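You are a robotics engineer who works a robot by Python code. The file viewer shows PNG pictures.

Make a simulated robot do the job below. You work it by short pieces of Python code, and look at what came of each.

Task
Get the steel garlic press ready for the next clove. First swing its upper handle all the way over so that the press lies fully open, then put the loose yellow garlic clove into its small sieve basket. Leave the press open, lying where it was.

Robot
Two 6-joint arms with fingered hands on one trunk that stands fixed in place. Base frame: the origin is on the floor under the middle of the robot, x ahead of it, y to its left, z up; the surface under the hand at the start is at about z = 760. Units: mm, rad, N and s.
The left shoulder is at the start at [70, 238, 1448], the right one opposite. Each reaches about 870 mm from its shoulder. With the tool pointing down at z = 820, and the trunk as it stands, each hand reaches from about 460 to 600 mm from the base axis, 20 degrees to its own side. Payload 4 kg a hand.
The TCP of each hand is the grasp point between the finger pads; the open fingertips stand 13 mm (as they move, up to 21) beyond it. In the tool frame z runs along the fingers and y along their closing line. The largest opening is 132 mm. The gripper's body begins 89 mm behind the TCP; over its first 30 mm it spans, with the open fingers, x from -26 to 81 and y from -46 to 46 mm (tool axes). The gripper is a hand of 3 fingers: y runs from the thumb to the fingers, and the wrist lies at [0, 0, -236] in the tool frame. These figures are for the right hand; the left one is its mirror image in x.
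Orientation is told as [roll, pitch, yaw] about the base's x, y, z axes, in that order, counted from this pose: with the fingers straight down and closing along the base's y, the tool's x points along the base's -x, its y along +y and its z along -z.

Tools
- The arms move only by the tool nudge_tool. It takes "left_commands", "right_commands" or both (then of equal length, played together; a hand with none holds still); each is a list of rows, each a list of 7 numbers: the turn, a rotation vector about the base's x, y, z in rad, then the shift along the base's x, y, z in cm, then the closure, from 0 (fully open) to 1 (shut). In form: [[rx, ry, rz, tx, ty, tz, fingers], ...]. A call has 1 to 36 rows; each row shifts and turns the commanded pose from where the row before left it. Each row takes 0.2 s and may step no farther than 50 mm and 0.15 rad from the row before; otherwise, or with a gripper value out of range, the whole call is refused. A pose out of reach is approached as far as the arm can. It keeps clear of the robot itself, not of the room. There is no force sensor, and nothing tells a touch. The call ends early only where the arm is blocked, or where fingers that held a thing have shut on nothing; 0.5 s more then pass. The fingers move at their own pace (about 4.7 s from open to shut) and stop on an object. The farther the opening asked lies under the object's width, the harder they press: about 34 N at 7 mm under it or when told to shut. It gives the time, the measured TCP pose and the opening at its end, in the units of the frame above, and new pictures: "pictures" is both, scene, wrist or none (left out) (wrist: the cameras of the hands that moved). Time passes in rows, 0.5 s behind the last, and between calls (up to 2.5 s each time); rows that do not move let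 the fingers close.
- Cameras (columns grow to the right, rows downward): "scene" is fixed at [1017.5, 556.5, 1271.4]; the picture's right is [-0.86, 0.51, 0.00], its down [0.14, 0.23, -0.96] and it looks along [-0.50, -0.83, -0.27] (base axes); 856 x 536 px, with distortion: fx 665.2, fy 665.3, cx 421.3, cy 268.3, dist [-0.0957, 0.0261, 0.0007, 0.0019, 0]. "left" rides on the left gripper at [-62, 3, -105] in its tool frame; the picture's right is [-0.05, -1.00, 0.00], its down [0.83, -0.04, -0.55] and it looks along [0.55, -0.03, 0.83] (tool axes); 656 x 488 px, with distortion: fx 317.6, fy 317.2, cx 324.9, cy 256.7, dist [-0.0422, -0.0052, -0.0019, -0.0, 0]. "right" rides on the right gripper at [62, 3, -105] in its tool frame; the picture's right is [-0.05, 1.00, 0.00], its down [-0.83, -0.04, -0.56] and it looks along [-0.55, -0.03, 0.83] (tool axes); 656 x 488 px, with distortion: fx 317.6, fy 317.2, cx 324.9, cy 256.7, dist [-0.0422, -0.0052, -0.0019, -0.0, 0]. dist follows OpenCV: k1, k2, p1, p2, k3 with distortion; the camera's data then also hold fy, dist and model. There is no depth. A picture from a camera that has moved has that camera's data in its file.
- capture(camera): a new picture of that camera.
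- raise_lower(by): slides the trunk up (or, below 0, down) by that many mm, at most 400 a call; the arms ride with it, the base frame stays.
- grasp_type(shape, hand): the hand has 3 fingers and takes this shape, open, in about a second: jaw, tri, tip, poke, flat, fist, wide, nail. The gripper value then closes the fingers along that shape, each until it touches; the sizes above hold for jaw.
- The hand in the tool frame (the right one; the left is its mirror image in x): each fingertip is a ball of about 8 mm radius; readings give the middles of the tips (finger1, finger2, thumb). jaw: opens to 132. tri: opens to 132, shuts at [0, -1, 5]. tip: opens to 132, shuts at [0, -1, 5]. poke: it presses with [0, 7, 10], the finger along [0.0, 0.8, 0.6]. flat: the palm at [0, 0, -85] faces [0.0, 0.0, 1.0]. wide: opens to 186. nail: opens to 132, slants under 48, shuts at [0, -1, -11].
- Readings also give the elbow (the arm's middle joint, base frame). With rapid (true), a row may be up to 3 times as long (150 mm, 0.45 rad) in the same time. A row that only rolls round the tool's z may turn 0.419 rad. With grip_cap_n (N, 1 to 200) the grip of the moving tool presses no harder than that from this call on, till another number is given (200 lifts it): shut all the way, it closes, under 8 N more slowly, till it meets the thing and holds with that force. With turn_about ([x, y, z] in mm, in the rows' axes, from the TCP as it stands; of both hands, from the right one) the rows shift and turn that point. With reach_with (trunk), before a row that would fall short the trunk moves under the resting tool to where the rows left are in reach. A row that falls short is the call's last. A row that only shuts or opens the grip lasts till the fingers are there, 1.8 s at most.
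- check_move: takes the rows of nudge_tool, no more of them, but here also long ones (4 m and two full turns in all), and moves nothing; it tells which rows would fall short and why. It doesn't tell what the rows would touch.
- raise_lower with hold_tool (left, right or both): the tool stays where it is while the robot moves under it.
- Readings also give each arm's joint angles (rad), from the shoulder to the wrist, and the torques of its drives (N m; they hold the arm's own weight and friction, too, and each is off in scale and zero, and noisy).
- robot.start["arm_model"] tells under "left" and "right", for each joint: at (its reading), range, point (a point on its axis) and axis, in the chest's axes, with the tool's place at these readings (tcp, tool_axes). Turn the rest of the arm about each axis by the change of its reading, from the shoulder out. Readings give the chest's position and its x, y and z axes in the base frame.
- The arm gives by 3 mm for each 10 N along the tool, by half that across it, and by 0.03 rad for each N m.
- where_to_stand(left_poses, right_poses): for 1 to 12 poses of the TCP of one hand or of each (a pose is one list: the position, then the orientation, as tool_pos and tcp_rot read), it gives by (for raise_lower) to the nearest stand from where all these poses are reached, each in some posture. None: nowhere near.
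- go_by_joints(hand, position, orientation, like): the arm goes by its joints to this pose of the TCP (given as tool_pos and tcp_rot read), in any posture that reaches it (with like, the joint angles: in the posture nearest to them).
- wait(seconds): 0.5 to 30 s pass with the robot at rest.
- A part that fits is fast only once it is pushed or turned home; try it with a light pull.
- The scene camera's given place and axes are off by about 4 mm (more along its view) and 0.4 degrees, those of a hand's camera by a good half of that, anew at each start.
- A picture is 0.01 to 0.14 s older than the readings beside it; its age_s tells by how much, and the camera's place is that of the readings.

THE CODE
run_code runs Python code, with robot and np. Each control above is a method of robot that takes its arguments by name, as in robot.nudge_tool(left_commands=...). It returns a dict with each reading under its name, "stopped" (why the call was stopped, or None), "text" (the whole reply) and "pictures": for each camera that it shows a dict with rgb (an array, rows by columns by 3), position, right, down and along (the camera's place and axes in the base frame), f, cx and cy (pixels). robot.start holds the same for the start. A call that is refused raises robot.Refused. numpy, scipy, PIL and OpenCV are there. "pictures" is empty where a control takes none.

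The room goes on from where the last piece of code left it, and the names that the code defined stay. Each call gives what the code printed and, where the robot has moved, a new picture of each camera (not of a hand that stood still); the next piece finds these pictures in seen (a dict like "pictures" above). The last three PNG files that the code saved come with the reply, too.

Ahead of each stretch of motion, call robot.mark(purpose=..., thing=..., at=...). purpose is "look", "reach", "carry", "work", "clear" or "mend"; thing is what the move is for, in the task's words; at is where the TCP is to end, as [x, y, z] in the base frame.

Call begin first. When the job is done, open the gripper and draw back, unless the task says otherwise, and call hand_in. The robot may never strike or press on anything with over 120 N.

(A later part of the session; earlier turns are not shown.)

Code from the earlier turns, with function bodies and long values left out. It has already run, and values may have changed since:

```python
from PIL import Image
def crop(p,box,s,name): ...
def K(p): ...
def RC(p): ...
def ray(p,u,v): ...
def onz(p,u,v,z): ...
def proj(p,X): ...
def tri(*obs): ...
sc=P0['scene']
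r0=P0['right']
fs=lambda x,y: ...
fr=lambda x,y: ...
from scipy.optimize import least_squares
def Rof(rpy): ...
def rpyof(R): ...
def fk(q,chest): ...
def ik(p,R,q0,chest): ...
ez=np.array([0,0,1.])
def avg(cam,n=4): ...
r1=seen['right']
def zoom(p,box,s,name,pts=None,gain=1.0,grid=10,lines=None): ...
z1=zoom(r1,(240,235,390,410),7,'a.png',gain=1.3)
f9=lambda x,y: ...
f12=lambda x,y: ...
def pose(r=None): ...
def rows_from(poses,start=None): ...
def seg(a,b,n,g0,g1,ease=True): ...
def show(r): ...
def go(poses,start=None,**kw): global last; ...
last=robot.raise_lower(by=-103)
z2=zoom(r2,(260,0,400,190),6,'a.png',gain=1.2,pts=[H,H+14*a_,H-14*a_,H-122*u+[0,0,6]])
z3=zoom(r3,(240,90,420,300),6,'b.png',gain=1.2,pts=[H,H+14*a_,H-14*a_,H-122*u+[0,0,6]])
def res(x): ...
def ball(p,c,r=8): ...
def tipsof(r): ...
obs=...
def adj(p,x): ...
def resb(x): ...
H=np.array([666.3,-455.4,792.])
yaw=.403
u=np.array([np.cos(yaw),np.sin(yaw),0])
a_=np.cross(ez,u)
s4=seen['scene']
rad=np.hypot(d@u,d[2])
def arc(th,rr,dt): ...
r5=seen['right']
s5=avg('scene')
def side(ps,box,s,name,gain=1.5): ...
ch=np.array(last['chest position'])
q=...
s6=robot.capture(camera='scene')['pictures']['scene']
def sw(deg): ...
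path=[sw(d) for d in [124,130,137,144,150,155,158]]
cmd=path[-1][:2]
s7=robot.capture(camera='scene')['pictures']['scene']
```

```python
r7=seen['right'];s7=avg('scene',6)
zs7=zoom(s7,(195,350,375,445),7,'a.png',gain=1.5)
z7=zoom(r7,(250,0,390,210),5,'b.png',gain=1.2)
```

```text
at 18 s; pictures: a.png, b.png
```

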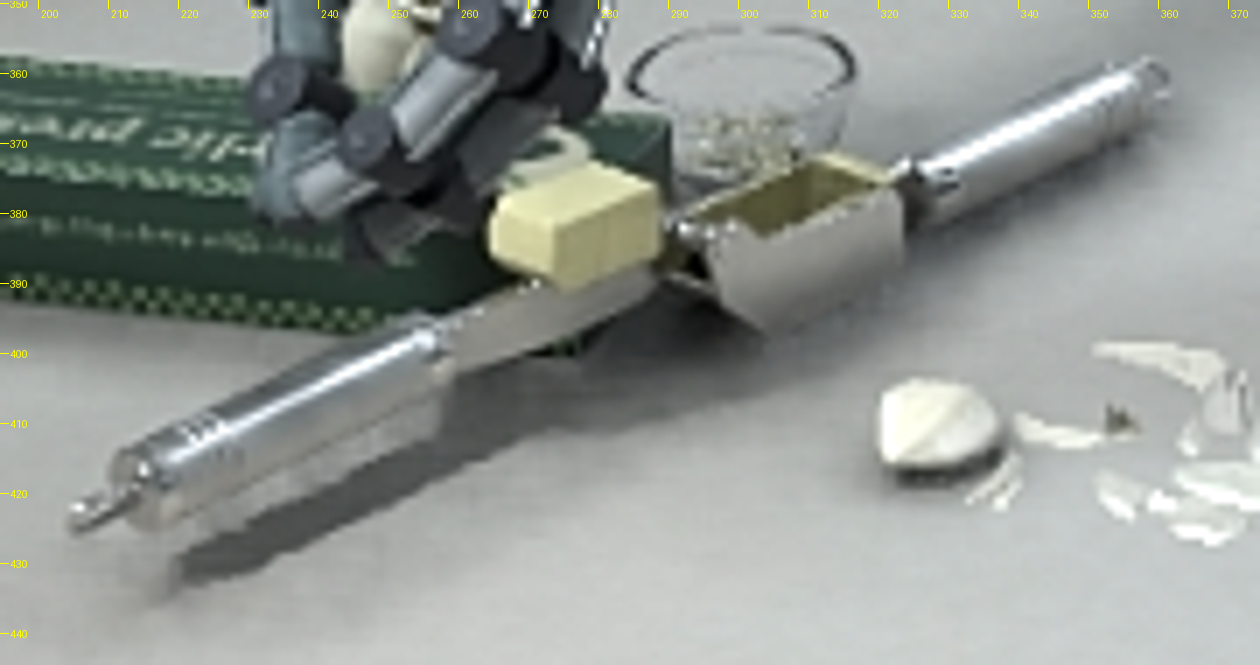

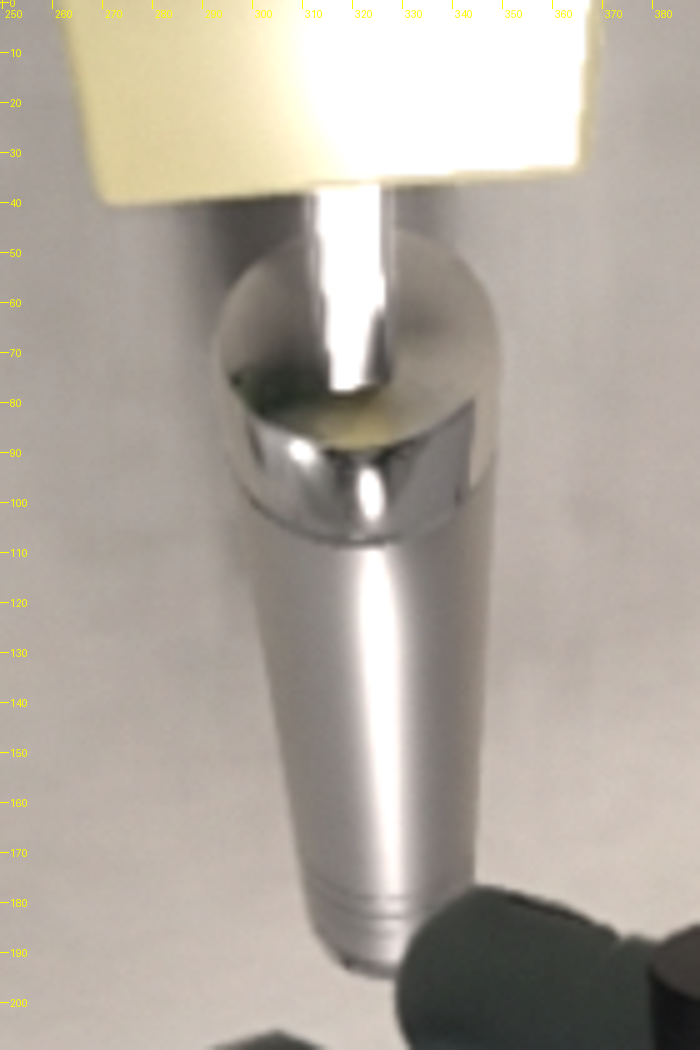

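```python
known=[((837,-292.7,760),(220,468)),((689.7,-459,796.2),fs(237,312)[1:]),((648.5,-508,794.5),fs(303,233)[1:]),((689.7,-459,760),fs(240,403)[1:]),((659.8,-441.9,791.5),(296.5,383)),((574.8,-402.7,763),zs7(1095,347)[1:]),((512,-364,761),fs(822,395)[1:])]
def rs(x):
    q=adj(sc,x);return np.r_[np.concatenate([proj(q,X)[0]-np.array(uv) for X,uv in known]),x[:3]/4,x[3:]/.007]
fsx=least_squares(rs,np.zeros(6),x_scale=[1,1,1,.002,.002,.002]);print(fsx.x,fsx.fun)
scc=adj(sc,fsx.x)
def inplane(p,x,y,l=0):
    o,d=ray(p,x,y);t=(l-(o-H)@a_)/(d@a_);X=o+t*d;return np.array([(X-H)@u,X[2]])
for n,xy in [('up end',(133,492)),('up start',(432,352)),('low start',(925,190)),('low end',(1140,92)),('loop',(75,520))]:
    print(n,inplane(scc,*zs7(*xy)[1:]))
for n,xy in [('closed up end',(1030,160)),('closed up start',(680,355)),('low start',(690,505)),('low end',(1030,335))]:
    print(n,inplane(scc,*f12(*xy)[1:]))
for n,xy in [('bottom front',(765,330)),('bottom rear',(902,265)),('top rear',(898,188)),('top front',(762,238)),('hinge',(715,232))]:
    print(n,inplane(scc,*zs7(*xy)[1:],l=15))
for n,xy in [('0 bottom front',(408,750)),('bottom rear',(648,640)),('top rear',(640,505)),('top front',(410,588))]:
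    print(n,inplane(scc,*f12(*xy)[1:],l=15))
for n,xy in [('plunger',(556,290)),('',(556,228)),('',(656,188)),('',(660,250))]:
    print(n,inplane(scc,*zs7(*xy)[1:],l=11.5))
for L,Rr in [((213,360),(502,350)),((305,890),(474,885))]:
    o,d1=ray(*z7(*L));_,d2=ray(*z7(*Rr));an=np.arccos(d1@d2)/2;X=o+(d1+d2)/np.linalg.norm(d1+d2)*10.1/np.sin(an);print((X-H)@u,(X-H)@a_,X[2])
```

```text
[ 0.34 -2.55 -3.11 -0.01 -0.    0.  ] [-1.26  0.56 -0.27 -0.8  -0.69  1.22  0.33  0.25  0.41  0.77  1.16 -2.2   0.57 -0.14  0.08 -0.64 -0.78 -1.26 -0.65  0.69]
up end [163.44 786.53]
up start [ 77.3  787.22]
low start [-88.91 769.23]
low end [-174.56  767.96]
loop [179.07 786.21]
closed up end [-169.72  800.17]
closed up start [-88.91 794.11]
low start [-89.85 769.01]
low end [-168.72  770.41]
bottom front [-15.2  761.79]
bottom rear [-64.18 761.22]
top rear [-63.86 782.81]
top front [-15.74 786.54]
hinge [ -0.2  793.83]
0 bottom front [-14.48 761.38]
bottom rear [-64.5  760.17]
top rear [-63.96 782.34]
top front [-16.47 786.27]
plunger [ 48.29 795.56]
 [ 47.08 811.12]
 [ 14.99 809.96]
 [ 14.83 793.58]
80.47168429451823 1.9179343848061068 787.6581269735617
162.2331301642879 2.0321572033440716 784.1883462116878
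at 18 s; pictures: none, as the robot has not moved
```

```python
f14=lambda x,y:(r0,280+x/14-.5,y/14-.5)
for n,xy,z in [('tip',(170,320),772),('butt',(550,135),772),('butt2',(590,250),770),('belly',(440,465),768),('back',(345,205),772),('mid',(400,310),772)]:
    print(n,onz(*f14(*xy),z))
zc=zoom(adj(s7,fsx.x),(435,335,475,365),24,'a.png',gain=1.5,pts=[[308,-496,760],[308,-496,770],[308,-496,780]])
zoom(r1,(250,0,340,40),10,'b.png',gain=1.1,pts=[[308,-496,760],[308,-496,770],[308,-496,780]])
ch=np.array(last['chest position'])
for yw in [-1.2,1.94]:
  for tl in [0]:
    q=np.array(last['right_joint angles'])
    for P,Q,_ in seg((np.array([663,-473,855.]),Rof([0,-.3,yaw])),(np.array([308,-496,775.]),Rof([0,tl,yw])),5,0,0):
        q,e=ik(P,Q,q,ch);print(yw,P,q,round(e,1),fk(q,ch)[2][3])
for tl in [0,.1,.2,.3]:
  for z in [790,840]:
    q,e=ik(H-35*u+[0,0,z-792],Rof([0,-tl,yaw]),last['right_joint angles'],ch);print(tl,z,q,round(e,1))
```

```text
tip [ 307.83 -513.48  772.  ]
butt [ 296.51 -480.51  772.  ]
butt2 [ 304.59 -477.62  770.  ]
belly [ 319.37 -491.46  768.  ]
back [ 300.5  -497.98  772.  ]
mid [ 308.17 -493.92  772.  ]
-1.2 [ 617.97 -475.92  844.85] [ 0.75  0.6   0.    1.22 -2.53  1.78  1.2 ] 0.0 [ 271.68 -417.52  961.02]
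-1.2 [ 534.55 -481.32  826.05] [ 0.44  0.79  0.    1.57 -2.33  1.81  1.76] 0.0 [ 192.33 -464.8   942.87]
-1.2 [ 436.45 -487.68  803.95] [-0.02  1.23  0.    1.85 -1.95  1.53  2.46] 0.0 [  96.65 -539.02 1025.43]
-1.2 [ 353.03 -493.08  785.15] [-0.38  1.57  0.    1.92 -1.72  1.25  2.95] 33.3 [  96.82 -557.87 1123.73]
-1.2 [ 308. -496.  775.] [-0.42  1.55  0.    1.84 -1.65  1.29  3.  ] 60.8 [  93.16 -557.79 1115.39]
1.94 [ 617.97 -475.92  844.85] [ 0.78  0.6   0.    1.15 -2.5   1.79  0.78] 0.0 [ 277.01 -418.44  968.46]
1.94 [ 534.55 -481.32  826.05] [ 0.5   0.79  0.    1.46 -2.24  1.84  0.57] 0.0 [ 203.12 -464.85  950.33]
1.94 [ 436.45 -487.68  803.95] [ 0.04  1.18  0.    1.75 -1.87  1.59  0.36] 0.0 [ 104.08 -534.22 1014.91]
1.94 [ 353.03 -493.08  785.15] [-0.37  1.57  0.    1.87 -1.65  1.25  0.13] 31.8 [  96.87 -557.87 1123.85]
1.94 [ 308. -496.  775.] [-0.44  1.57  0.    1.92 -1.72  1.27  0.01] 56.4 [  96.02 -557.88 1121.87]
0 790 [ 0.95  0.43  0.    0.78 -2.86  1.76  0.86] 12.0
0 840 [ 1.    0.44  0.    0.85 -2.86  1.87  0.87] 12.6
0.1 790 [ 0.91  0.45  0.    0.84 -2.8   1.72  0.88] 0.0
0.1 840 [ 0.96  0.46  0.    0.91 -2.8   1.84  0.89] 0.0
0.2 790 [ 0.82  0.5   0.    0.98 -2.67  1.69  0.91] 0.0
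0.2 840 [ 0.87  0.52  0.    1.03 -2.66  1.8   0.93] 0.0
0.3 790 [ 0.73  0.55  0.    1.08 -2.54  1.62  0.94] 0.0
0.3 840 [ 0.79  0.57  0.    1.14 -2.53  1.73  0.97] 0.0
at 18 s; pictures: a.png, b.png
```

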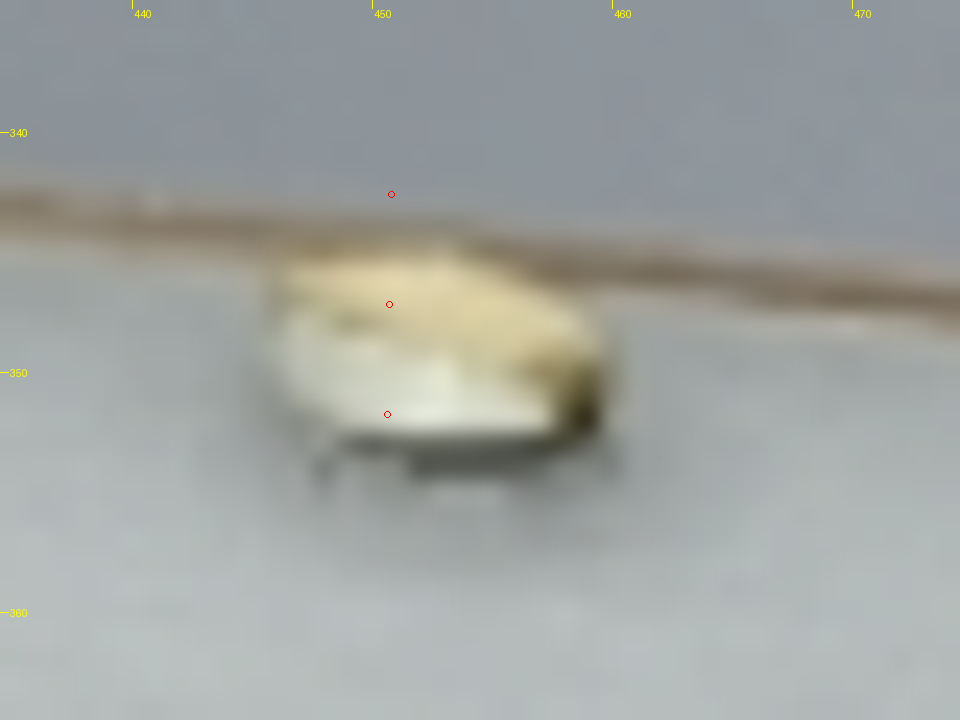

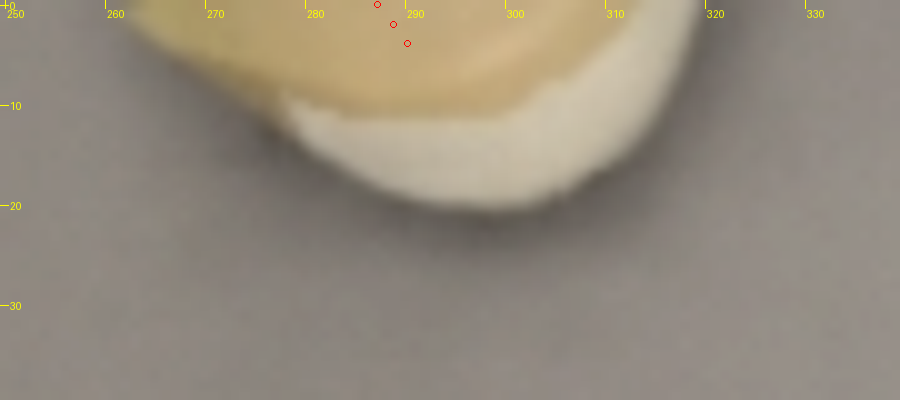

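```python
W=H-22*u-13*a_;W[2]=858
robot.mark(purpose="clear",thing="upper handle of the garlic press",at=W.tolist())
path=seg(pose(),(W,Rof([0,-.27,yaw])),8,.66,.66)
go(path);cmd=path[-1][:2];print(cmd[0])
r8=avg('right',4);s8=avg('scene',4)
z8=zoom(r8,(240,80,460,280),5,'a.png',gain=1.2)
```

```text
stopped None
time_s 19.9
right_tool_pos [651.4, -476.2, 859.5]
right_tcp_rot [0.0, -0.274, 0.401]
right_grip_width 44.6
right_fingertips [[11.9, 31.4, 5.4], [-12.2, 31.1, 5.6], [-0.2, -30.8, 3.5]]
right_joint angles [0.906, 0.541, 0.0, 1.03, -2.609, 1.766, 0.929]
right_joint torques [15.79, 5.39, 0.52, 5.65, 0.18, -0.1, 0.2]
right_elbow [304.2, -402.7, 992.3]
chest position [2.8, -1.4, 1133.4]
[ 651.16 -475.99  858.  ]
at 20 s; pictures: scene, right, a.png
```

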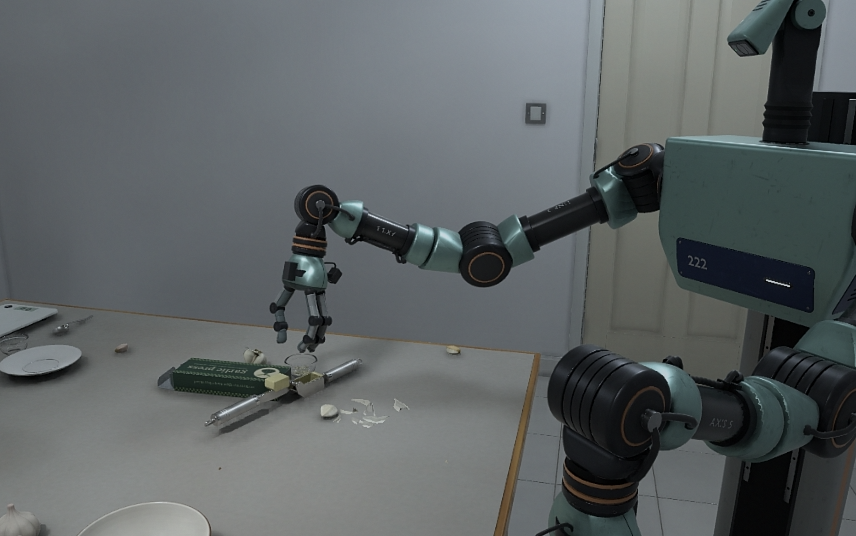

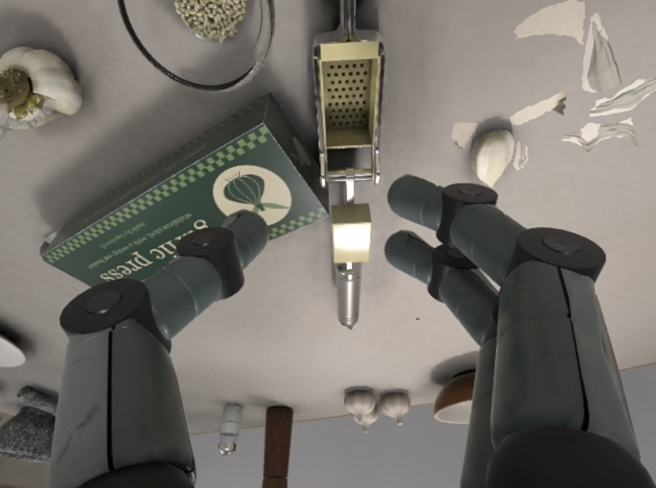

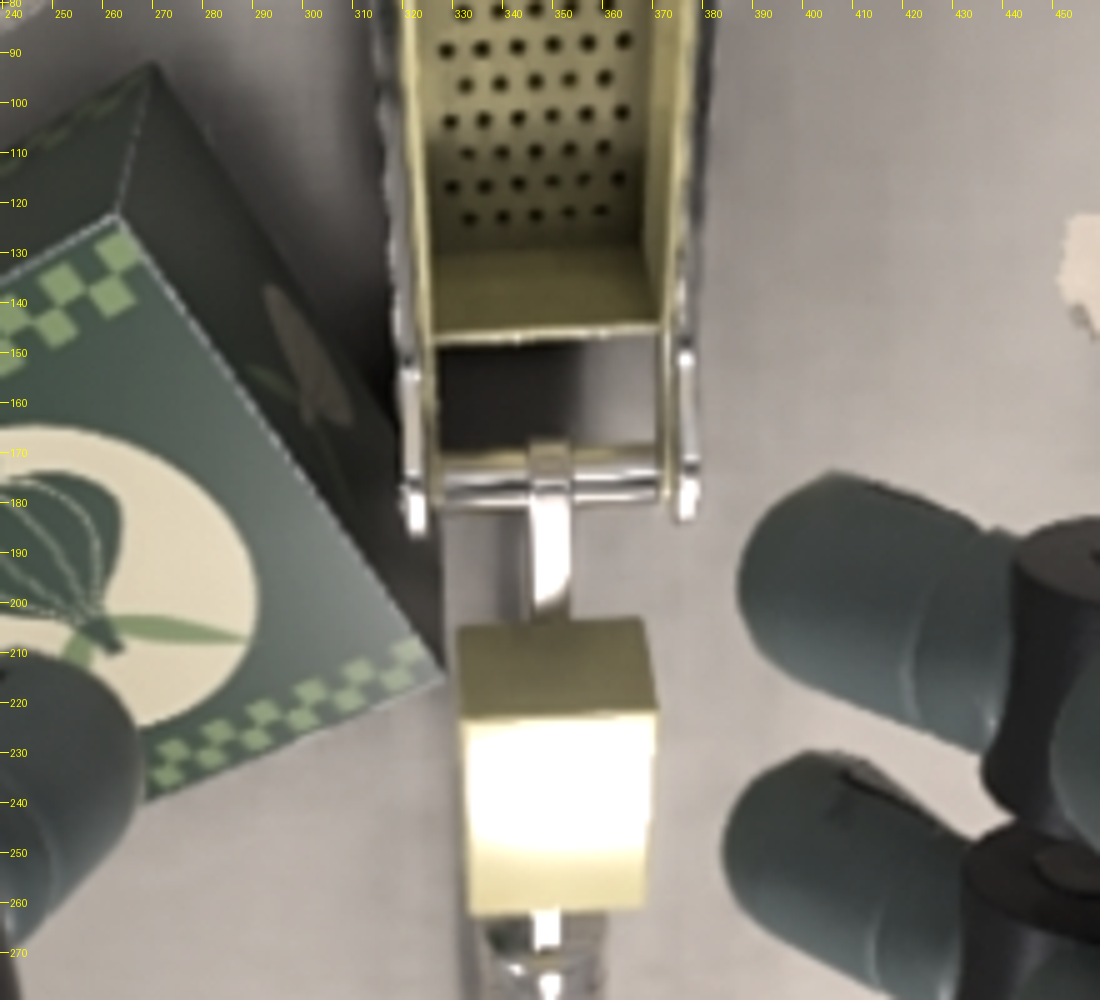

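```python
z8b=zoom(r8,(300,20,400,190),6,'a.png',gain=1.2)
def pf(X): return np.array([(X-H)@u,(X-H)@a_,X[2]])
print('hinge',pf(onz(*z8(550,480),791.5)),pf(onz(*z8(412,486),791.5)),pf(onz(*z8(688,473),791.5)))
print('box',pf(onz(*z8(446,678),795.5)),pf(onz(*z8(118,215),795)),tri(z8(446,678),fr(620,680),z1(795,1125),z2(330,1068),z3(456,1133)))
print('front rim',pf(onz(*z8(436,336),785)),pf(onz(*z8(660,326),785)))
for dz in [150,180,220]:
 ch=np.array(last['chest position'])+[0,0,dz]
 for yw in [-1.2,1.94]:
    q=np.array(last['right_joint angles'])
    for P,Q,_ in seg(pose(),(np.array([308,-496,830.]),Rof([0,-.1,yw])),5,0,0)+[(np.array([308,-496,774.]),Rof([0,-.1,yw]),0)]:
        q,e=ik(P,Q,q,ch)
        if P[0]<310 or P[0]>600:print(dz,yw,P,q,round(e,1),fk(q,ch)[2][3])
 for tl in [.1,.2]:
  for z in [798,870]:
    q,e=ik(H-35*u+[0,0,z-792],Rof([0,-tl,yaw]),last['right_joint angles'],ch);print('  basket',tl,z,q,round(e,1))
```

```text
hinge [ -2.96   0.28 791.5 ] [ -3.1  -15.27 791.5 ] [ -2.98  15.79 791.5 ]
box [ 22.46 -12.61 795.5 ] [-38.28 -41.39 795.  ] (array([ 690.85, -458.6 ,  796.05]), [0.5, 1.2, 1.4, 0.6, 1.0])
front rim [-17.77 -11.75 785.  ] [-17.56  12.54 785.  ]
150 -1.2 [ 607.84 -478.71  855.76] [ 0.59  0.53  0.    1.05 -2.58  1.47  1.12] 0.0 [ 247.64 -400.55 1072.11]
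150 -1.2 [ 308. -496.  830.] [-0.46  1.22  0.    1.83 -2.08  1.25  3.  ] 37.5 [  46.72 -538.58 1172.69]
150 -1.2 [ 308. -496.  774.] [-0.49  1.06  0.    1.8  -2.26  1.21  3.  ] 11.7 [  21.82 -516.86 1131.51]
150 1.94 [ 607.84 -478.71  855.76] [ 0.64  0.54  0.    0.95 -2.53  1.49  0.67] 0.0 [ 258.4  -402.33 1083.12]
150 1.94 [ 308. -496.  830.] [-0.72  1.57  0.    1.8  -1.63  0.91 -0.16] 11.2 [  91.41 -557.98 1264.96]
150 1.94 [ 308. -496.  774.] [-0.48  1.13  0.    1.7  -1.96  1.18 -0.28] 0.0 [  33.14 -528.   1150.4 ]
  basket 0.1 798 [ 1.03  0.38  0.    0.19 -2.86  1.18  0.75] 5.6
  basket 0.1 870 [ 0.89  0.42  0.    0.66 -2.82  1.52  0.84] 0.0
  basket 0.2 798 [ 0.86  0.42  0.    0.47 -2.72  1.24  0.75] 0.0
  basket 0.2 870 [ 0.78  0.46  0.    0.82 -2.69  1.5   0.86] 0.0
180 -1.2 [ 607.84 -478.71  855.76] [ 0.59  0.51  0.    0.96 -2.59  1.39  1.08] 0.0 [ 249.91 -393.82 1098.99]
180 -1.2 [ 308. -496.  830.] [-0.48  1.13  0.    1.82 -2.18  1.23  3.  ] 24.1 [  33.08 -527.79 1179.96]
180 -1.2 [ 308. -496.  774.] [-0.48  0.96  0.    1.77 -2.36  1.19  2.98] 0.0 [  11.03 -500.27 1137.64]
180 1.94 [ 607.84 -478.71  855.76] [ 0.65  0.52  0.    0.85 -2.54  1.41  0.63] 0.0 [ 262.08 -395.71 1111.31]
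180 1.94 [ 308. -496.  830.] [-0.6   1.34  0.    1.77 -1.81  1.05 -0.2 ] 0.0 [  51.71 -549.27 1236.19]
180 1.94 [ 308. -496.  774.] [-0.4   0.98  0.    1.62 -2.07  1.23 -0.36] 0.0 [  28.03 -504.56 1139.34]
  basket 0.1 798 [ 0.98  0.37  0.    0.19 -2.85  1.12  0.74] 15.8
  basket 0.1 870 [ 0.93  0.41  0.    0.51 -2.83  1.41  0.81] 0.0
  basket 0.2 798 [ 0.97  0.4   0.    0.19 -2.74  1.06  0.68] 5.4
  basket 0.2 870 [ 0.79  0.45  0.    0.71 -2.7   1.41  0.82] 0.0
220 -1.2 [ 607.84 -478.71  855.76] [ 0.61  0.47  0.    0.8  -2.61  1.27  1.02] 0.0 [ 258.03 -384.22 1139.22]
220 -1.2 [ 308. -496.  830.] [-0.49  1.02  0.    1.79 -2.31  1.2   3.  ] 4.8 [  16.1  -510.44 1192.07]
220 -1.2 [ 308. -496.  774.] [-0.4   0.8   0.    1.64 -2.46  1.19  2.86] 0.0 [   9.85 -467.98 1137.51]
220 1.94 [ 607.84 -478.71  855.76] [ 0.69  0.48  0.    0.67 -2.56  1.28  0.55] 0.0 [ 273.44 -386.14 1155.25]
220 1.94 [ 308. -496.  830.] [-0.44  1.06  0.    1.66 -2.01  1.21 -0.32] 0.0 [  29.58 -516.9  1199.41]
220 1.94 [ 308. -496.  774.] [-0.31  0.84  0.    1.48 -2.19  1.25 -0.47] 0.0 [  31.56 -475.56 1140.91]
  basket 0.1 798 [ 0.92  0.36  0.    0.19 -2.83  1.03  0.74] 31.1
  basket 0.1 870 [ 1.03  0.38  0.    0.19 -2.86  1.19  0.75] 5.0
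  basket 0.2 798 [ 0.9   0.38  0.    0.19 -2.71  0.98  0.67] 21.3
  basket 0.2 870 [ 0.86  0.42  0.    0.48 -2.72  1.25  0.76] 0.0
at 20 s; pictures: a.png
```

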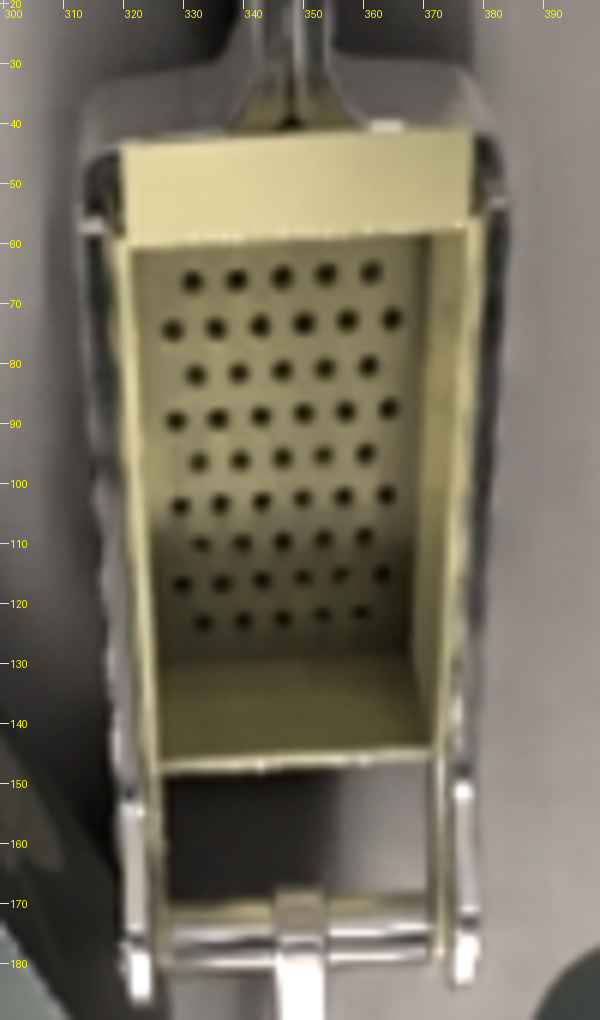

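```python
print('rear rim',pf(onz(*z8b(131,246),783)),pf(onz(*z8b(468,232),783)))
cyaw=1.95
Cl=np.array([308.5,-493.5,830.])
robot.mark(purpose="reach",thing="loose yellow garlic clove",at=[308.5,-493.5,774])
last=robot.raise_lower(by=190,hold_tool='right');show(last)
path=seg(pose(),(Cl,Rof([0,-.03,cyaw])),17,.66,.66)
c=robot.check_move(right_commands=rows_from(path))['text'];print(c)
if c.startswith('every row'):
    go(path);cmd=path[-1][:2]
    r9=avg('right',4)
    z9=zoom(r9,(260,90,400,230),7,'a.png',gain=1.2)
```

```text
rear rim [-59.81 -12.14 783.  ] [-59.46  13.18 783.  ]
stopped None
time_s 23.4
right_tool_pos [653.2, -475.0, 858.2]
right_tcp_rot [-0.001, -0.274, 0.403]
right_grip_width 44.6
right_fingertips [[11.9, 31.4, 5.4], [-12.2, 31.1, 5.6], [-0.2, -30.8, 3.5]]
right_joint angles [0.841, 0.45, 0.0, 0.559, -2.641, 1.262, 0.744]
right_joint torques [15.98, 4.74, 0.56, 5.87, 0.01, -0.09, 0.19]
right_elbow [306.1, -374.0, 1154.0]
chest position [6.0, -1.1, 1323.3]
every row is in reach
right fingertips at the last pose, as now bent (base frame): [[283.0, -517.0, 825.0], [274.0, -494.0, 826.0], [336.0, -482.0, 827.0]]
stopped None
time_s 27.2
right_tool_pos [306.1, -493.6, 830.2]
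right_tcp_rot [0.004, -0.027, 1.951]
right_grip_width 44.6
right_fingertips [[11.9, 31.4, 5.4], [-12.2, 31.1, 5.6], [-0.2, -30.8, 3.5]]
right_joint angles [-0.637, 1.33, 0.0, 1.833, -1.951, 1.023, -0.096]
right_joint torques [4.6, 10.01, 0.55, 1.24, -0.01, 0.02, 0.11]
right_elbow [49.6, -548.4, 1241.8]
chest position [2.8, -1.0, 1323.6]
at 27 s; pictures: scene, right, left, a.png
```

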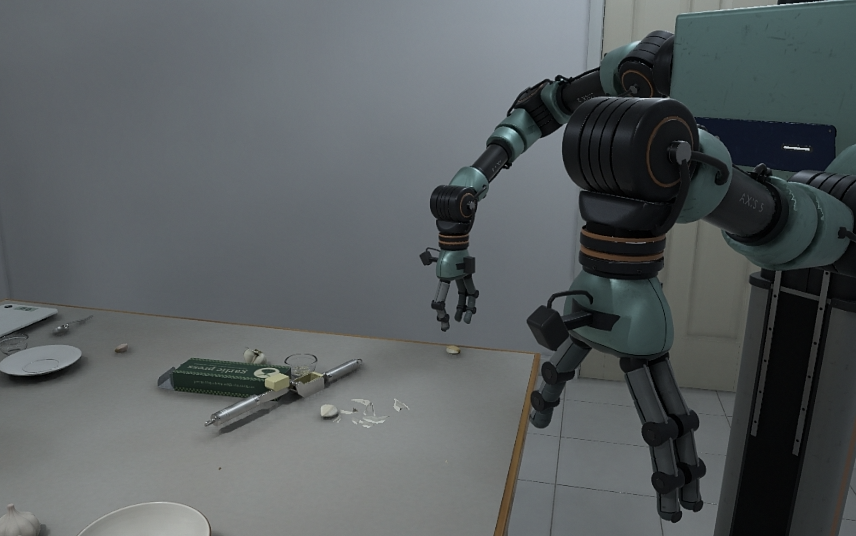

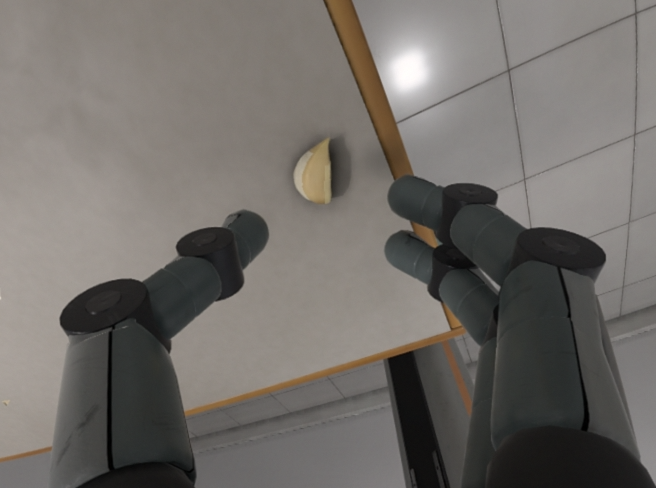

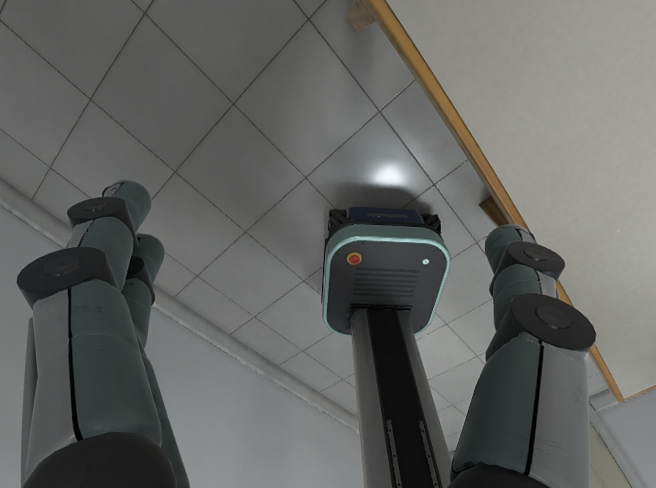

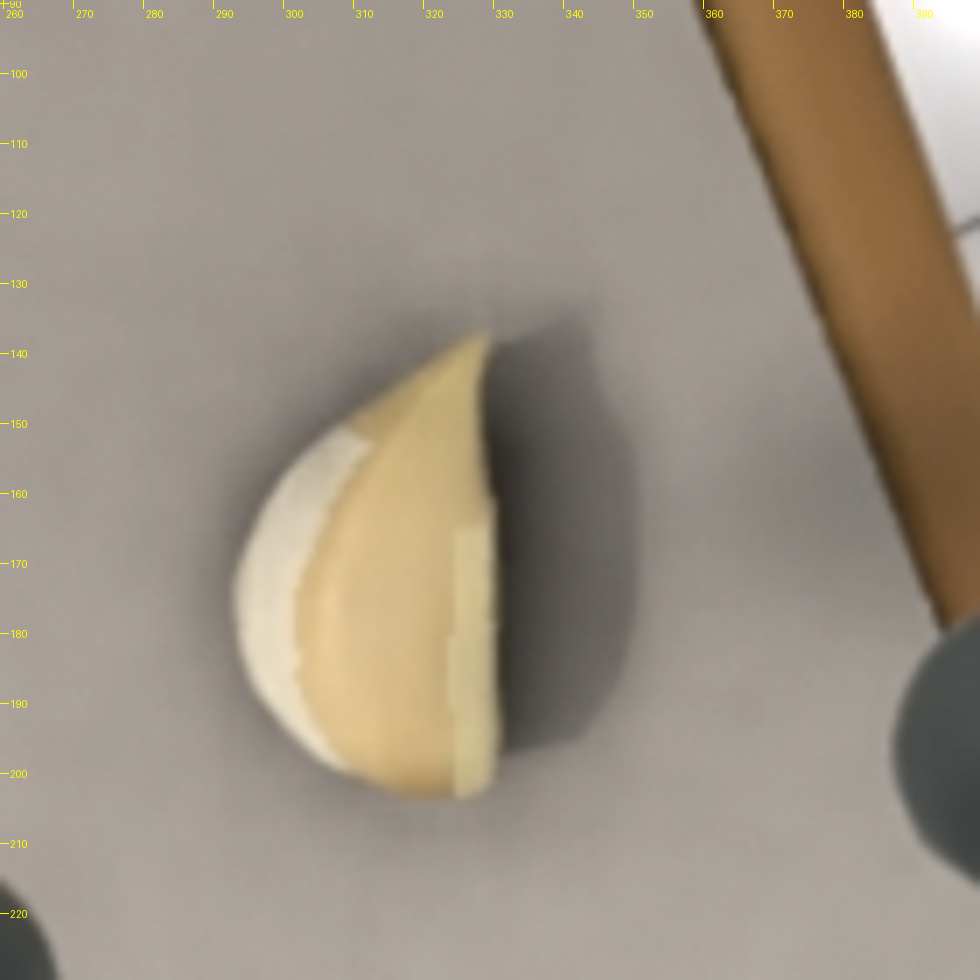

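```python
p,R=pose()
cu=np.array([np.cos(cyaw),np.sin(cyaw),0]);ca=np.cross(ez,cu)
def cf(X): return np.array([(X-p)@cu,(X-p)@ca,X[2]])
for n,A,B in [('tip',(172,320),(487,333)),('ridge butt',(540,148),(476,792)),('ridge start',(300,250),(475,525)),('white start',(285,400),(360,436)),('white end',(583,250),(350,768))]:
    X,e=tri(f14(*A),z9(*B));print(n,X,cf(X),e)
X,e=tri((r1,279,10.5),z9(360,436));print(cf(X),e)
for n,xy,z in [('tip',(487,333),772),('butt',(440,797),770),('belly',(235,605),767),('back',(497,620),772),('back2',(499,750),772),('back1',(480,400),772)]:
    print(n,cf(onz(*z9(*xy),z)))
s9=adj(avg('scene',6),fsx.x)
zc=zoom(s9,(425,300,485,365),14,'a.png',gain=1.5,lines=[ball(s9,c) for c in tipsof(last)],pts=[[308,-494,760],[308,-494,770],[308,-494,780]])
```

```text
tip [ 308.96 -514.11  759.57] [-20.11   4.94 759.57] [1.9, 1.9]
ridge butt [ 298.69 -481.16  766.44] [ 14.3    2.28 766.44] [1.8, 1.8]
ridge start [ 305.4  -502.05  766.28] [ -7.59   3.78 766.28] [2.4, 2.4]
white start [ 315.78 -504.69  763.58] [-13.88  -4.89 763.58] [2.1, 2.1]
white end [ 307.23 -478.03  762.5 ] [ 14.05  -6.82 762.5 ] [3.2, 3.2]
[-12.74  -4.11 762.1 ] [3.2, 3.2]
tip [-23.85   3.01 772.  ]
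butt [ 12.44  -2.35 770.  ]
belly [ -3.22 -17.3  767.  ]
back [ -2.83   2.81 772.  ]
back2 [  7.74   2.51 772.  ]
back1 [-19.23   2.3  772.  ]
at 27 s; pictures: a.png
```

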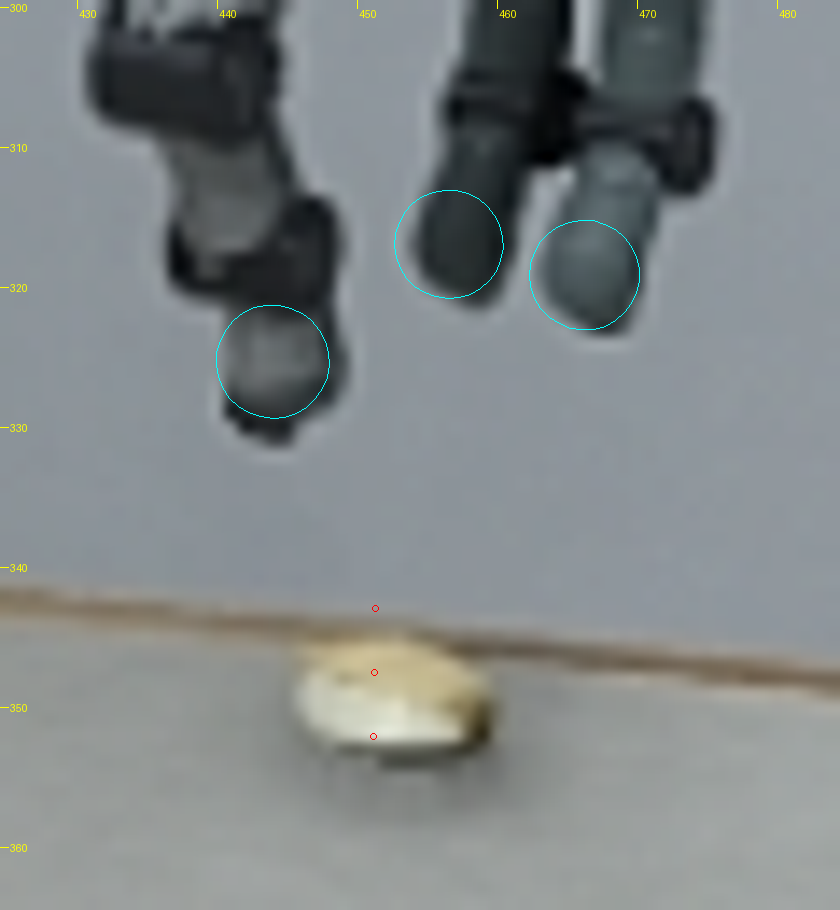

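```python
obs2=[list(o) for o in obs]
obs2[0]+= [(r8,417.5,318.5),(r7,432.5,180.5)]
obs2[1]+= [z8(446,678)];obs2[2]+=[z8(118,215)];obs2[3]+=[z8(153,63)]
cl=[[f14(172,320),z9(487,333)],[f14(540,148),z9(476,792)],[f14(300,250),z9(475,525)],[f14(285,400),z9(360,436),(r1,278.5,10.5)]]
obs2+=cl
tp=tipsof(last);tipobs=[(r9,tp[0],(407,195)),(r9,tp[1],(402,250)),(r9,tp[2],(247,231))]
def resb(x):
    o=[]
    for ob in obs2:
        ob=[(adj(p,x),a,b) for p,a,b in ob];X,_=tri(*ob)
        for p,a,b in ob:
            dist=np.linalg.norm(X-p['position']);o+=list((proj(p,X)[0]-[a,b])/np.hypot(.8,.7*317/dist))
    for p,X,uv in tipobs:o+=list((proj(adj(p,x),X)[0]-uv)/5)
    return np.r_[o,x[:3]/2.3,x[3:]/.004]
fb=least_squares(resb,np.zeros(6),x_scale=[1,1,1,.002,.002,.002]);cx_=fb.x;print(fb.x[:3],fb.x[3:]*1000,np.std(resb(np.zeros(6))),np.std(fb.fun))
A_=lambda o:(adj(o[0],cx_),o[1],o[2])
for ob in obs2:
    X,e=tri(*map(A_,ob));print(X,cf(X) if X[0]<400 else pf(X),e)
for n,xy,z in [('tip',(487,333),770),('butt',(440,797),770),('belly',(235,605),767),('back',(497,620),772),('back2',(499,750),772),('back1',(480,400),772)]:
    print(n,cf(onz(*A_(z9(*xy)),z)))
print([proj(adj(p,cx_),X)[0]-uv for p,X,uv in tipobs])
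```

```text
[0.25 2.81 2.86] [-3.08 -3.6   0.53] 1.1230173688859157 0.5976822606099298
[ 836.53 -291.23  761.51] [220.98  84.26 761.51] [0.2, 0.3, 0.7, 0.2, 0.8, 1.2]
[ 691.91 -456.85  797.07] [ 22.99 -11.38 797.07] [1.2, 0.2, 0.1, 0.8, 1.2]
[ 649.97 -506.16  795.58] [-34.93 -40.29 795.58] [0.9, 0.8, 0.4, 0.5, 0.4]
[ 650.33 -506.84  760.98] [-34.86 -41.06 760.98] [0.8, 0.5, 0.9, 0.4]
[ 667.12 -453.91  792.47] [  1.34   1.05 792.47] [0.6, 0.7, 0.2]
[ 502.32 -524.47  803.28] [-177.93    0.77  803.28] [0.7, 0.9, 0.7]
[ 576.73 -401.02  764.1 ] [-61.07  85.15 764.1 ] [0.7, 0.3, 1.0]
[ 513.25 -363.15  762.8 ] [-104.61  144.88  762.8 ] [1.4, 0.3, 0.1, 1.7]
[ 309.91 -512.5   765.41] [-18.96   3.46 765.41] [0.2, 0.2]
[ 299.67 -480.17  770.6 ] [ 14.86   1.01 770.6 ] [0.2, 0.2]
[ 306.36 -500.7   771.3 ] [ -6.7    2.38 771.3 ] [0.3, 0.3]
[ 316.02 -502.92  767.15] [-12.33  -5.76 767.15] [0.6, 0.3, 0.8]
tip [-20.07   3.62 770.  ]
butt [ 15.48  -1.64 770.  ]
belly [ -0.06 -16.52 767.  ]
back [  0.31   3.45 772.  ]
back2 [ 10.81   3.18 772.  ]
back1 [-15.99   2.91 772.  ]
[array([2.32, 0.62]), array([0.91, 1.15]), array([-2.1 ,  4.05])]
at 27 s; pictures: none, as the robot has not moved
```

```python
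Gc=p+0.0*cu-6.7*ca;Gc[2]=776.0
Rc=Rof([.05,-.03,cyaw-.02])
robot.mark(purpose="reach",thing="loose yellow garlic clove",at=Gc.tolist())
path=seg(pose(),(Gc,Rc),6,.68,.75)
go(path);cmd=path[-1][:2];print(cmd[0])
r10=adj(avg('right',3),cx_)
z10=zoom(r10,(220,130,440,290),5,'a.png',gain=1.2,lines=[ball(r10,c) for c in tipsof(last)])
```

```text
stopped None
time_s 28.9
right_tool_pos [313.7, -490.8, 776.2]
right_tcp_rot [0.049, -0.029, 1.931]
right_grip_width 33.4
right_fingertips [[12.5, 23.8, 5.2], [-12.0, 24.7, 4.0], [0.5, -25.0, 3.2]]
right_joint angles [-0.361, 0.909, 0.0, 1.656, -2.241, 1.314, -0.293]
right_joint torques [3.38, 10.77, 0.5, 3.5, -0.17, -0.06, 0.19]
right_elbow [29.0, -489.9, 1124.8]
chest position [2.8, -0.8, 1323.6]
[ 312.32 -491.12  776.  ]
at 29 s; pictures: scene, right, a.png
```

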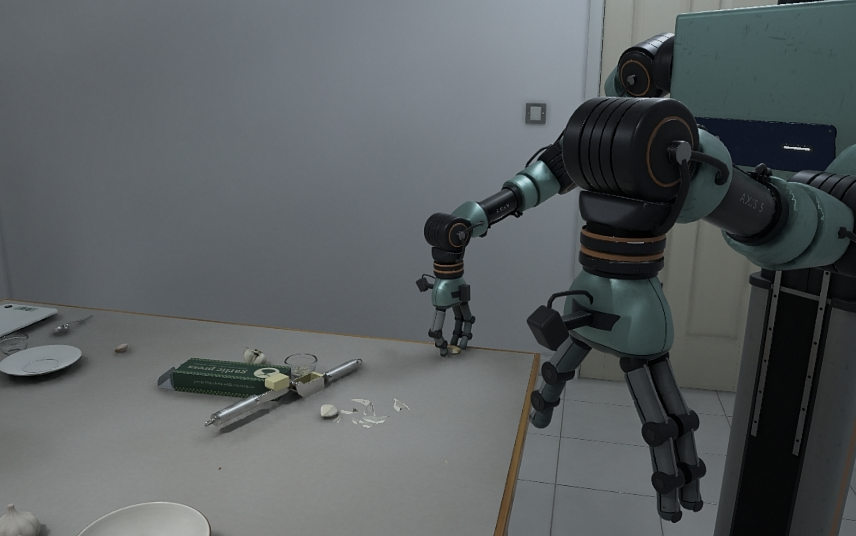

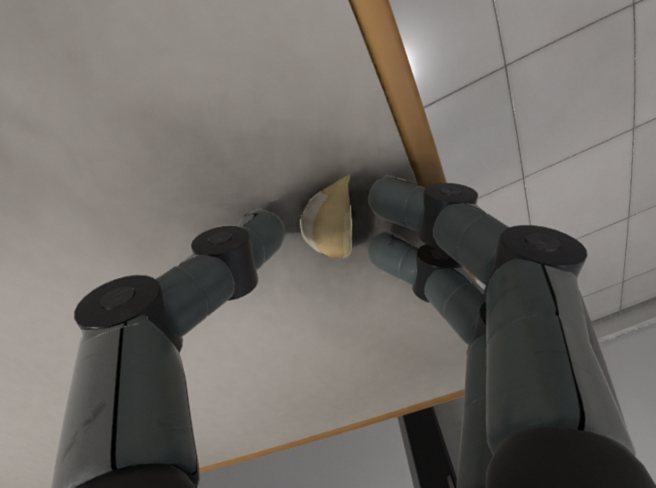

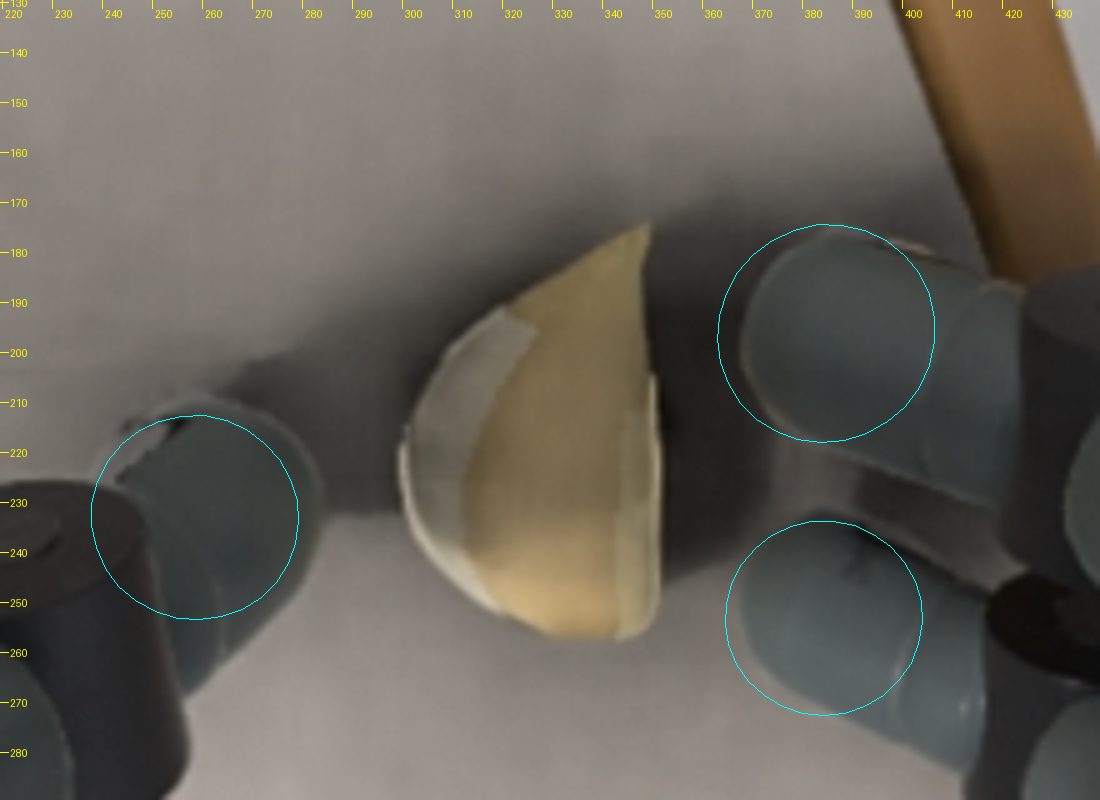

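```python
for ob,o in zip(cl,[z10(648,224),z10(635,634),z10(640,390),z10(522,318)]):
    X,e=tri(*map(A_,ob),o);print(cf(X),e, cf(tri(A_(ob[1]),o)[0]))
print([cf(t) for t in tipsof(last)])
s10=adj(avg('scene',6),fsx.x)
zc=zoom(s10,(425,320,485,370),16,'a.png',gain=1.6)
```

```text
[-18.98   3.62 764.84] [0.3, 0.2, 0.3] [-18.64   3.83 763.87]
[ 14.89   1.12 770.27] [0.3, 0.2, 0.2] [ 15.47   1.31 769.34]
[ -6.56   2.52 768.55] [0.4, 0.8, 0.6] [ -4.5    2.57 763.77]
[-12.37  -5.81 765.76] [0.5, 0.4, 1.0, 0.5] [-10.84  -6.17 761.45]
[array([-12.13,  16.16, 771.81]), array([ 12.33,  16.54, 773.76]), array([ -1.06, -32.9 , 771.77])]
at 29 s; pictures: a.png
```

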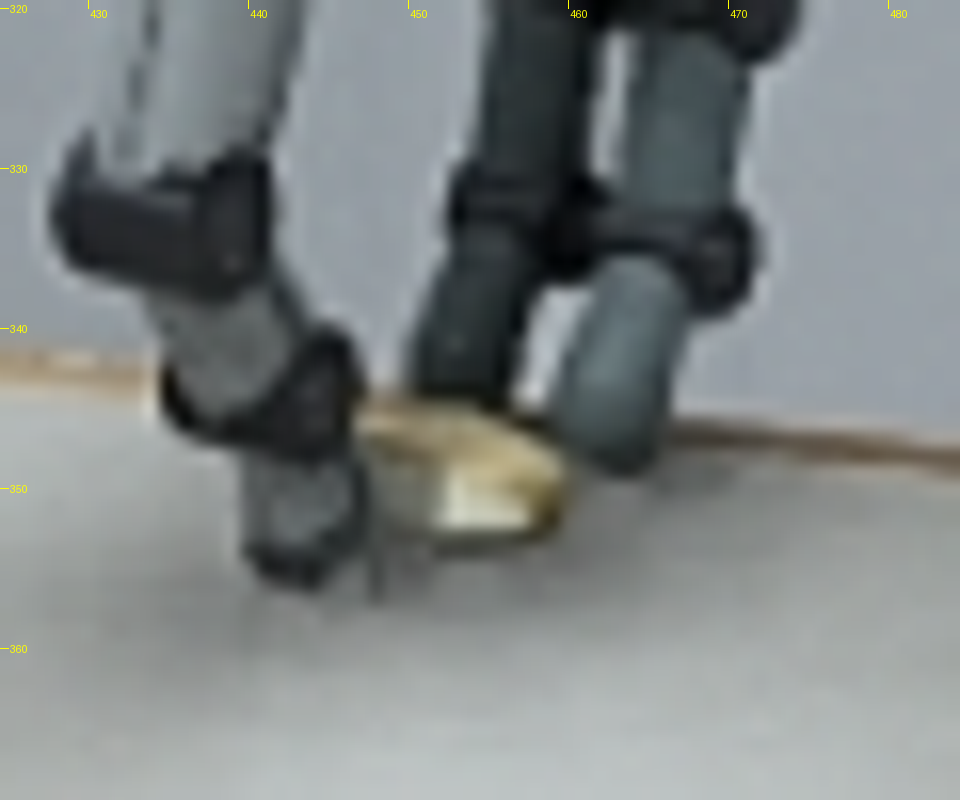

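```python
G2=cmd[0]-1.3*cu+.5*ca+[0,0,-3]
path=[(G2,Rc,.77),(G2,Rc,1.0)]
go(path,start=cmd,grip_cap_n=5);cmd=path[-1][:2];print(cmd[0])
r11=adj(avg('right',3),cx_)
z11=zoom(r11,(220,130,440,290),5,'a.png',gain=1.4,lines=[ball(r11,c) for c in tipsof(last)])
```

```text
stopped None
time_s 30.8
right_tool_pos [313.4, -492.3, 775.1]
right_tcp_rot [0.045, -0.028, 1.931]
right_grip_width 14.0
right_fingertips [[12.6, 11.7, 4.5], [-12.9, 11.4, 5.6], [-0.1, -17.7, 4.0]]
right_joint angles [-0.363, 0.908, 0.0, 1.648, -2.241, 1.306, -0.3]
right_joint torques [2.68, 9.08, 0.52, 1.94, -0.22, 0.34, 0.15]
right_elbow [28.1, -490.3, 1128.2]
chest position [3.8, -0.7, 1323.3]
[ 312.34 -492.51  773.  ]
at 31 s; pictures: scene, right, a.png
```

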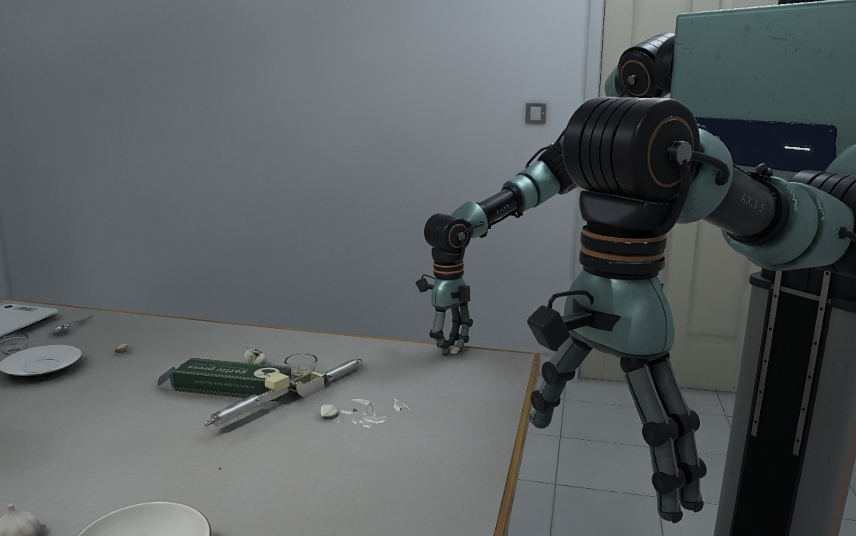

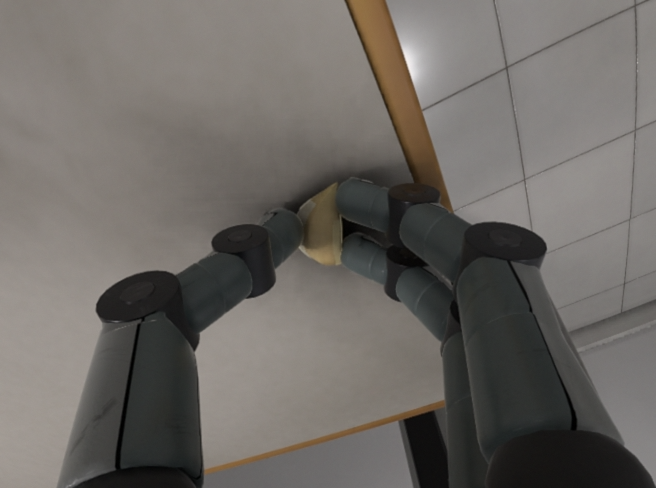

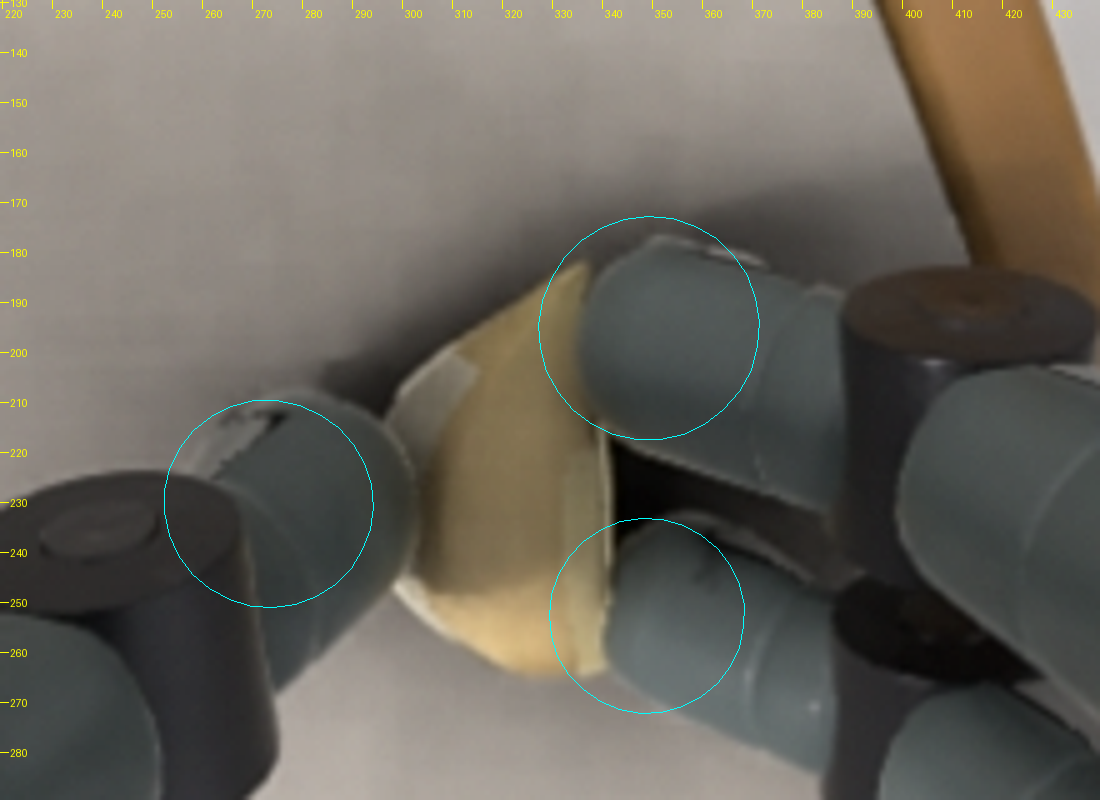

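```python
B=H-37*u+1*a_;B[2]=800
robot.mark(purpose="carry",thing="loose yellow garlic clove",at=B.tolist())
path=[(G2+[0,0,h],Rc,1.0) for h in [4,10,18,28,38]]
go(path,start=cmd,grip_cap_n=5);cmd=path[-1][:2];print(cmd[0])
r12=adj(avg('right',3),cx_)
z12=zoom(r12,(220,130,440,290),5,'a.png',gain=1.4)
s12=adj(avg('scene',6),fsx.x)
zc=zoom(s12,(425,310,485,360),16,'b.png',gain=1.6)
```

```text
stopped None
time_s 32.2
right_tool_pos [312.1, -492.8, 811.0]
right_tcp_rot [0.048, -0.027, 1.931]
right_grip_width 11.5
right_fingertips [[12.6, 11.7, 4.5], [-12.9, 11.4, 5.6], [-0.3, -15.1, 3.7]]
right_joint angles [-0.44, 1.068, 0.0, 1.752, -2.121, 1.276, -0.195]
right_joint torques [3.99, 10.43, 0.54, 2.27, -0.01, 0.01, 0.09]
right_elbow [30.0, -519.0, 1168.2]
chest position [3.6, -1.4, 1322.8]
[ 312.34 -492.51  811.  ]
at 32 s; pictures: scene, right, a.png, b.png
```

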